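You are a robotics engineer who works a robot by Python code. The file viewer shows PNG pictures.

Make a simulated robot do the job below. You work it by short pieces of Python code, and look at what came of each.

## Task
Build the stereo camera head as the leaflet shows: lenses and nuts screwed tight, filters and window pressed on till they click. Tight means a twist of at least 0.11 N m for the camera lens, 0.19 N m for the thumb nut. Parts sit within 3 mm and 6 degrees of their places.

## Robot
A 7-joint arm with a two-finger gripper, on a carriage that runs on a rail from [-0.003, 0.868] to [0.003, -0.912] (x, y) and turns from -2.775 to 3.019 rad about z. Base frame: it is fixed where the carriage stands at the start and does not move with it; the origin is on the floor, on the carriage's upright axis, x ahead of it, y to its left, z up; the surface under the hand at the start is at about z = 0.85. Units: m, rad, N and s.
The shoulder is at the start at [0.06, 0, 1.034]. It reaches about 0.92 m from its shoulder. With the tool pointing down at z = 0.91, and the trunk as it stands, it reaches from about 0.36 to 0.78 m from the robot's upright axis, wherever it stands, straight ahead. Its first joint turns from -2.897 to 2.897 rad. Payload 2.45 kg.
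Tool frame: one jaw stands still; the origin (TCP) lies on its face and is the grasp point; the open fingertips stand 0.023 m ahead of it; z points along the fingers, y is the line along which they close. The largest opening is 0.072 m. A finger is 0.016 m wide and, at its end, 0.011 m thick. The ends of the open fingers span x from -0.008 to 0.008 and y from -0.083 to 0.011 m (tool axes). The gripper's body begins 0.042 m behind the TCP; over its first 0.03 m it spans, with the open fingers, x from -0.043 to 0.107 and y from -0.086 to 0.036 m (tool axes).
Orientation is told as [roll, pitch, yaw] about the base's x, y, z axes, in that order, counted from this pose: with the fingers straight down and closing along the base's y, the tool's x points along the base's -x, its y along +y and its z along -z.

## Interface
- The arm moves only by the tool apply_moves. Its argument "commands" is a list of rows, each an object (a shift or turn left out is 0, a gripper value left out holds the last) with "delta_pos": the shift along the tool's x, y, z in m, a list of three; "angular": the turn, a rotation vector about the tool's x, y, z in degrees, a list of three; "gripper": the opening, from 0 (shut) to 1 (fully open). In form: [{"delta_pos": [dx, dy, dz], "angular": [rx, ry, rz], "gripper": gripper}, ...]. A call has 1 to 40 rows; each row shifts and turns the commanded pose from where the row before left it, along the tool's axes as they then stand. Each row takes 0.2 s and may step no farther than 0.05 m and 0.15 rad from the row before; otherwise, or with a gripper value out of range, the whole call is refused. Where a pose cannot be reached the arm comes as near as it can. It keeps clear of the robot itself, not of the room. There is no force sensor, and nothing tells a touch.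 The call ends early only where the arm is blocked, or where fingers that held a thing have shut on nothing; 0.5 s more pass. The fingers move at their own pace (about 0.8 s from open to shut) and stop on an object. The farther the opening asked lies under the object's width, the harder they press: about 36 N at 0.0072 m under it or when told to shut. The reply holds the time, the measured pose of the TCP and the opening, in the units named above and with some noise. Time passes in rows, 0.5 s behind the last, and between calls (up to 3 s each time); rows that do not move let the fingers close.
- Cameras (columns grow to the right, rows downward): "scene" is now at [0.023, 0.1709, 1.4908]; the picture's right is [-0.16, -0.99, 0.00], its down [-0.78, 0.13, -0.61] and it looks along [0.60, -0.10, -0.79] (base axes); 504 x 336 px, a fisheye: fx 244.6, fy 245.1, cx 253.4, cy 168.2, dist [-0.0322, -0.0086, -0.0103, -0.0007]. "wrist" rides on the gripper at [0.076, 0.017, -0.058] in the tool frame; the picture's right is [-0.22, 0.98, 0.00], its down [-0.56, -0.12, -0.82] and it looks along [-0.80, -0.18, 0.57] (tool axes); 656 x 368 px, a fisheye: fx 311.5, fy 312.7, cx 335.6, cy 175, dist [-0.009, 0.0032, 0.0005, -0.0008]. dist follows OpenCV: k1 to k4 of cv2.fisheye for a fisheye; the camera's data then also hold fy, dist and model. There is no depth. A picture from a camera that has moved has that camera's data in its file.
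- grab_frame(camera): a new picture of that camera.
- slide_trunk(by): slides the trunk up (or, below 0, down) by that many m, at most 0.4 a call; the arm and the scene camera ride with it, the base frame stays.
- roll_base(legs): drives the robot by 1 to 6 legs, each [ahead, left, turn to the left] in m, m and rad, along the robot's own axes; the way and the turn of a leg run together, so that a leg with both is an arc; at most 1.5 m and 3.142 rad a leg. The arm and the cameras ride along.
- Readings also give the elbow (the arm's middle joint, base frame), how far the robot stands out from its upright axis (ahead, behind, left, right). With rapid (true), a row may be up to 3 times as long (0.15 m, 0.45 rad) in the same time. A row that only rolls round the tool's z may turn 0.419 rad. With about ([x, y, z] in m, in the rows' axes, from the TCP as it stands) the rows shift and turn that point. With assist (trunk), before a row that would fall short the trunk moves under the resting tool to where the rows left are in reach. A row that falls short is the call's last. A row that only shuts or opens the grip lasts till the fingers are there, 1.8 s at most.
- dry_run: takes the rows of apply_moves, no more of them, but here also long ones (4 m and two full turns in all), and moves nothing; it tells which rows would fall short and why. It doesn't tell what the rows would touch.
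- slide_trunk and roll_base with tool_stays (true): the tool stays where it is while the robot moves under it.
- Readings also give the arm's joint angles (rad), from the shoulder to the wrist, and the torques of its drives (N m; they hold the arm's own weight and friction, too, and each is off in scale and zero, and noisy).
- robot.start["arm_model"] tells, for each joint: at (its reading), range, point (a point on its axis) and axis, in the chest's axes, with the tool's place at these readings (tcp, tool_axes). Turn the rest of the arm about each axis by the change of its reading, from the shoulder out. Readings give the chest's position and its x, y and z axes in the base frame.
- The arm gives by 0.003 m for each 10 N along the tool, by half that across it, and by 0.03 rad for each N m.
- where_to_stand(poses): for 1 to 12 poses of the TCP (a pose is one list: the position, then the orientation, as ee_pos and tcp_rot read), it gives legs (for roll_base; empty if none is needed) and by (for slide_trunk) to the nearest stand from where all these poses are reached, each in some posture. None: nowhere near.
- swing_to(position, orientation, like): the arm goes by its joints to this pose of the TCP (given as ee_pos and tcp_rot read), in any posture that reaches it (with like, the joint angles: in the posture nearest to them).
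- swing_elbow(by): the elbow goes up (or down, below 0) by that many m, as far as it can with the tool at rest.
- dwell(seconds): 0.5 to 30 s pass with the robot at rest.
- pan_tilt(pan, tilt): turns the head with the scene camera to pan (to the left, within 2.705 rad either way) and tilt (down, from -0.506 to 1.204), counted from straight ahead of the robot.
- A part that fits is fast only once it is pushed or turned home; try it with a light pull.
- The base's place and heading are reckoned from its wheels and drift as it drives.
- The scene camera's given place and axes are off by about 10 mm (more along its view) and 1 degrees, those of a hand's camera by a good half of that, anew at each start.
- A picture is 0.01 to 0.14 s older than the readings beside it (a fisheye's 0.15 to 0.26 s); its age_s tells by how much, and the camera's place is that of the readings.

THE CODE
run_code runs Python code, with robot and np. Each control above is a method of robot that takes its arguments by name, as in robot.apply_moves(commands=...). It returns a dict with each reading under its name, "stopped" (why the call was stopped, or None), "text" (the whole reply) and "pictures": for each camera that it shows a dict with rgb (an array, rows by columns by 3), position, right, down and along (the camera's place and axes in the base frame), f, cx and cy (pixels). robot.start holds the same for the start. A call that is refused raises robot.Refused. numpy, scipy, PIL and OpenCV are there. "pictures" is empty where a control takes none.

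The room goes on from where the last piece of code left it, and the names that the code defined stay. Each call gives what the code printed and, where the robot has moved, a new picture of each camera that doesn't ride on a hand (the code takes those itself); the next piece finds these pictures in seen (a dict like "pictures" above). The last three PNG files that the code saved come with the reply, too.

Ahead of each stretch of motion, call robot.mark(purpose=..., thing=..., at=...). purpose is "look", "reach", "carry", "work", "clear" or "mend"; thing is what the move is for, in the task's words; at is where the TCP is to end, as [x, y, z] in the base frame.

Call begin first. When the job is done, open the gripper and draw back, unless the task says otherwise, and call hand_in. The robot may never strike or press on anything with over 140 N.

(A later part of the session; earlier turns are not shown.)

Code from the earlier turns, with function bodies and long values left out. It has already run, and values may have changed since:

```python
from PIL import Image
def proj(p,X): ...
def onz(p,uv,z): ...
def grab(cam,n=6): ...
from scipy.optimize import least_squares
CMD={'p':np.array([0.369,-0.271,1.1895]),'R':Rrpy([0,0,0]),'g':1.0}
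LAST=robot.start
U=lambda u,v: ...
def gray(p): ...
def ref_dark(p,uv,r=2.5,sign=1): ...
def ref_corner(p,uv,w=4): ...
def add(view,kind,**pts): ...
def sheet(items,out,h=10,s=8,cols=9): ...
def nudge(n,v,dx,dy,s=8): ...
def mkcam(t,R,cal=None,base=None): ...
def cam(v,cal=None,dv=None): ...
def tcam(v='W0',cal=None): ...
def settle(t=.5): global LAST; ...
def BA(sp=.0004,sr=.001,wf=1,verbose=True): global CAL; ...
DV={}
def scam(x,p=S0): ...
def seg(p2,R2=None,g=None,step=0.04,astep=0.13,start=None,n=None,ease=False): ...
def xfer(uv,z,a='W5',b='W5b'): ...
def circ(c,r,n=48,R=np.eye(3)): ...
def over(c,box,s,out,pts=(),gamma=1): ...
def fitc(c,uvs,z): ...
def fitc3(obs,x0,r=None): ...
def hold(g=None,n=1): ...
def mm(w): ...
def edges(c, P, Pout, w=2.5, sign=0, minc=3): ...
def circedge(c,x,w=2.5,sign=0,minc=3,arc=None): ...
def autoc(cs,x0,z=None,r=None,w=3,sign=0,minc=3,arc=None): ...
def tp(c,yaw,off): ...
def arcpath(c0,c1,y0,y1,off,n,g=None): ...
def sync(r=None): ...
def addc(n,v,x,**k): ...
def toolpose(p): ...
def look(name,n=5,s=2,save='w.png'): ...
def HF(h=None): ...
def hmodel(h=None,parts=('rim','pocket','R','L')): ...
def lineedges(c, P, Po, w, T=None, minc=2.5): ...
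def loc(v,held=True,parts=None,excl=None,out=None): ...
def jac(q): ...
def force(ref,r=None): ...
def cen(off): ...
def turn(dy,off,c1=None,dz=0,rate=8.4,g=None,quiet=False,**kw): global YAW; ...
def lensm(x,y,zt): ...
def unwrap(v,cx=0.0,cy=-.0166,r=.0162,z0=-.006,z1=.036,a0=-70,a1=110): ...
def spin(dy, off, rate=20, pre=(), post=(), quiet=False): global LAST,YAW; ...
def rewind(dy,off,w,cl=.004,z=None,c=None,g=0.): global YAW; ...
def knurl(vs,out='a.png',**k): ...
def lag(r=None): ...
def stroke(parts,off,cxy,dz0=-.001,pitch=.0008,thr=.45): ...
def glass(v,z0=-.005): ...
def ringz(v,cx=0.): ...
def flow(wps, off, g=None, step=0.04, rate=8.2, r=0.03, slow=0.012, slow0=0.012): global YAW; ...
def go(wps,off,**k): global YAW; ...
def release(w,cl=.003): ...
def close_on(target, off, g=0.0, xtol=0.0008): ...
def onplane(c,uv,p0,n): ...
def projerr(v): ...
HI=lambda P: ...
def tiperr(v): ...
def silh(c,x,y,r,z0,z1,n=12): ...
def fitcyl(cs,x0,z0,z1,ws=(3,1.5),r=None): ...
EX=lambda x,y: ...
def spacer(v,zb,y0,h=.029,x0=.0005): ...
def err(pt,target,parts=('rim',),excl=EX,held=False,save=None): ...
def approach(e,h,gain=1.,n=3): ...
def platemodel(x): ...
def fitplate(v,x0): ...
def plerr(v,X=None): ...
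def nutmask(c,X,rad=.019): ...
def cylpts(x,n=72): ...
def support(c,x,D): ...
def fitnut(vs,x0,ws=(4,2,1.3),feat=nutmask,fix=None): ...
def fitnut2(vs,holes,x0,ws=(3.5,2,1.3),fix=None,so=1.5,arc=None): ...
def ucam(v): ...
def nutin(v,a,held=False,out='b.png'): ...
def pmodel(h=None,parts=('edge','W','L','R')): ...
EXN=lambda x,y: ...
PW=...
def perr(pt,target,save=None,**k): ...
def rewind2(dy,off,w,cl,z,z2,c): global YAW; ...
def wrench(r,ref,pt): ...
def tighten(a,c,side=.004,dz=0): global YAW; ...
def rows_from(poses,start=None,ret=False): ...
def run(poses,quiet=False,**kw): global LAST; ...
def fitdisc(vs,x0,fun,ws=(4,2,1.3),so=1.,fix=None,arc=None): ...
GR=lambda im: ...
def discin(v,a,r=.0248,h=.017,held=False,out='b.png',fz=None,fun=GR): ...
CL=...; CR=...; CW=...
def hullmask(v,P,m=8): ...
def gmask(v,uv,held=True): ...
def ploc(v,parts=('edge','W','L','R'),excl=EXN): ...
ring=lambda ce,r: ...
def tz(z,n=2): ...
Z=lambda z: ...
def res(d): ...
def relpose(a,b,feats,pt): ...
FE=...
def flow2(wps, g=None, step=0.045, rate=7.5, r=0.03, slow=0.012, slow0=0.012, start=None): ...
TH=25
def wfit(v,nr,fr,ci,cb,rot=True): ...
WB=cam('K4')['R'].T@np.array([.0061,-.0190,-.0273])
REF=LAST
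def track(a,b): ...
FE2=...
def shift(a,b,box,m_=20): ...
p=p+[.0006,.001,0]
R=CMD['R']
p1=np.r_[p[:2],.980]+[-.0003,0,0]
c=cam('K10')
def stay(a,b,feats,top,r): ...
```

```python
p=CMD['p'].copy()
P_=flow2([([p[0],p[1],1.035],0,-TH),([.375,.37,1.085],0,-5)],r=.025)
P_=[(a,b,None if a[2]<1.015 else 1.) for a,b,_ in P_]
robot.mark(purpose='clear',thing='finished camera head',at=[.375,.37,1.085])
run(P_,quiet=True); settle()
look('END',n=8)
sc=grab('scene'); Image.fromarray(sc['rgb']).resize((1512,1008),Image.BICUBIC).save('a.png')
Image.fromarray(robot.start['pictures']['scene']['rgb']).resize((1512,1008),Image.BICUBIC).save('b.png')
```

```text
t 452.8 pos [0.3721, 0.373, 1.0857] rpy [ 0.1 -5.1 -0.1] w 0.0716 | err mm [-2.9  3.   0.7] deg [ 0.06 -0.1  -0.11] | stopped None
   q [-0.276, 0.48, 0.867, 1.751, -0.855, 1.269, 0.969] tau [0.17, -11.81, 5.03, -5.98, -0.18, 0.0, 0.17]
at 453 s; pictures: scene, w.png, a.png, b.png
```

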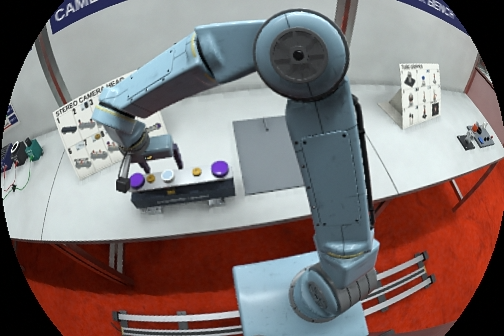

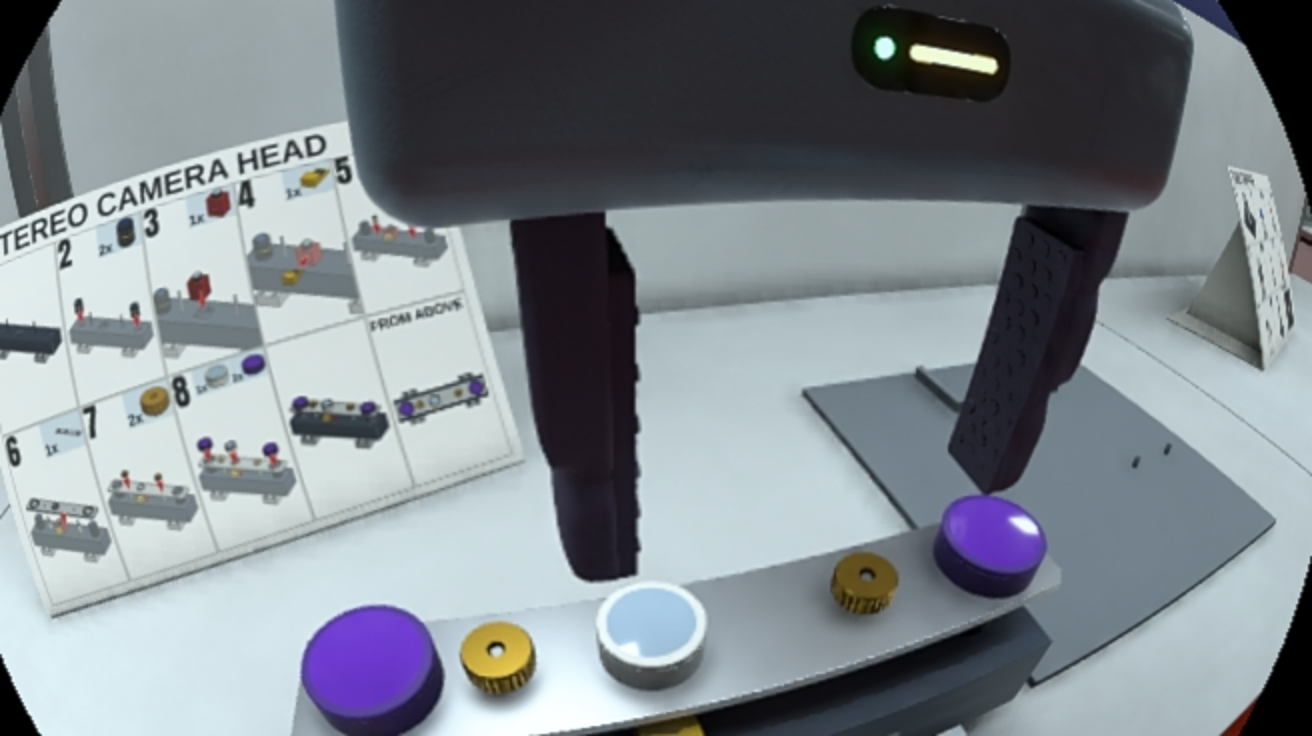

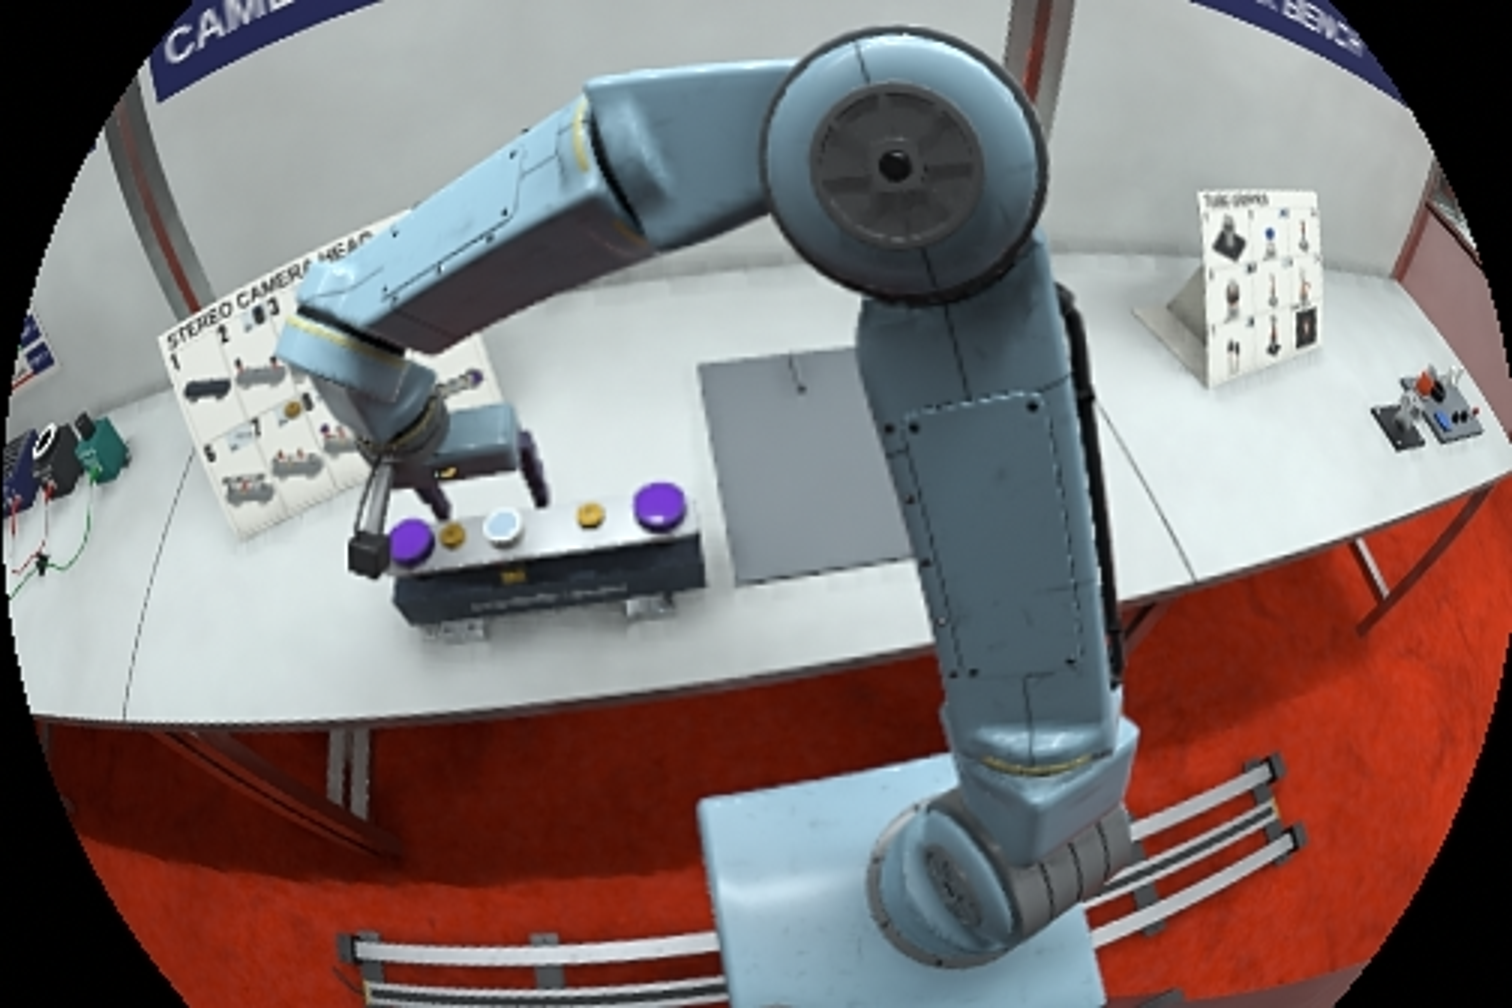

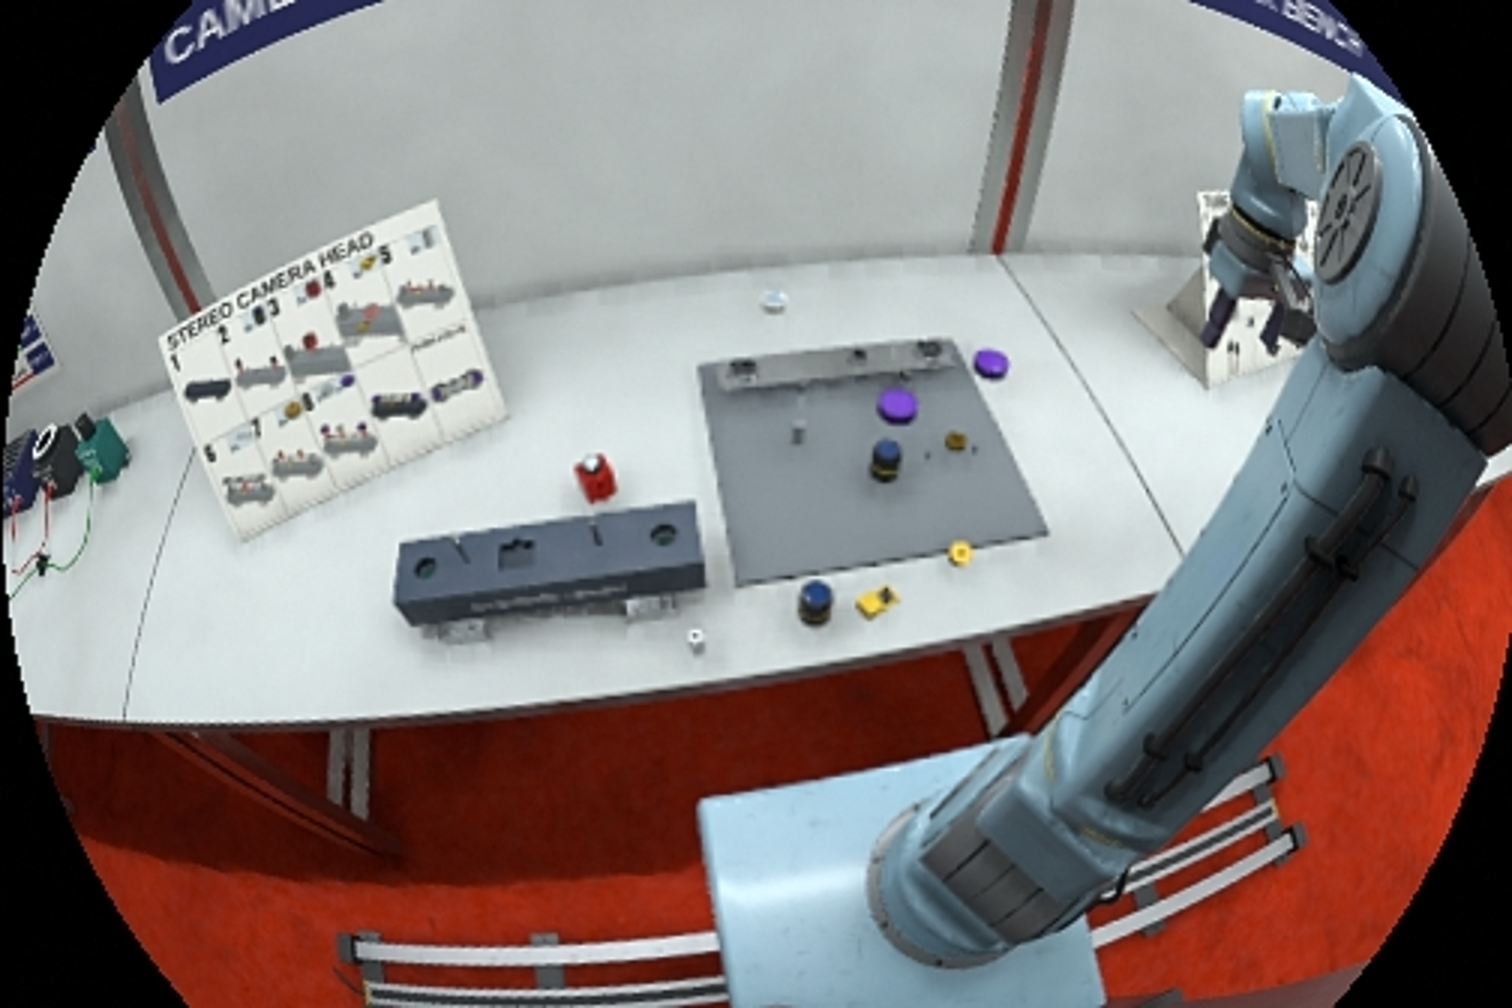

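Request:
hand_in()

```text
Handed in.
```

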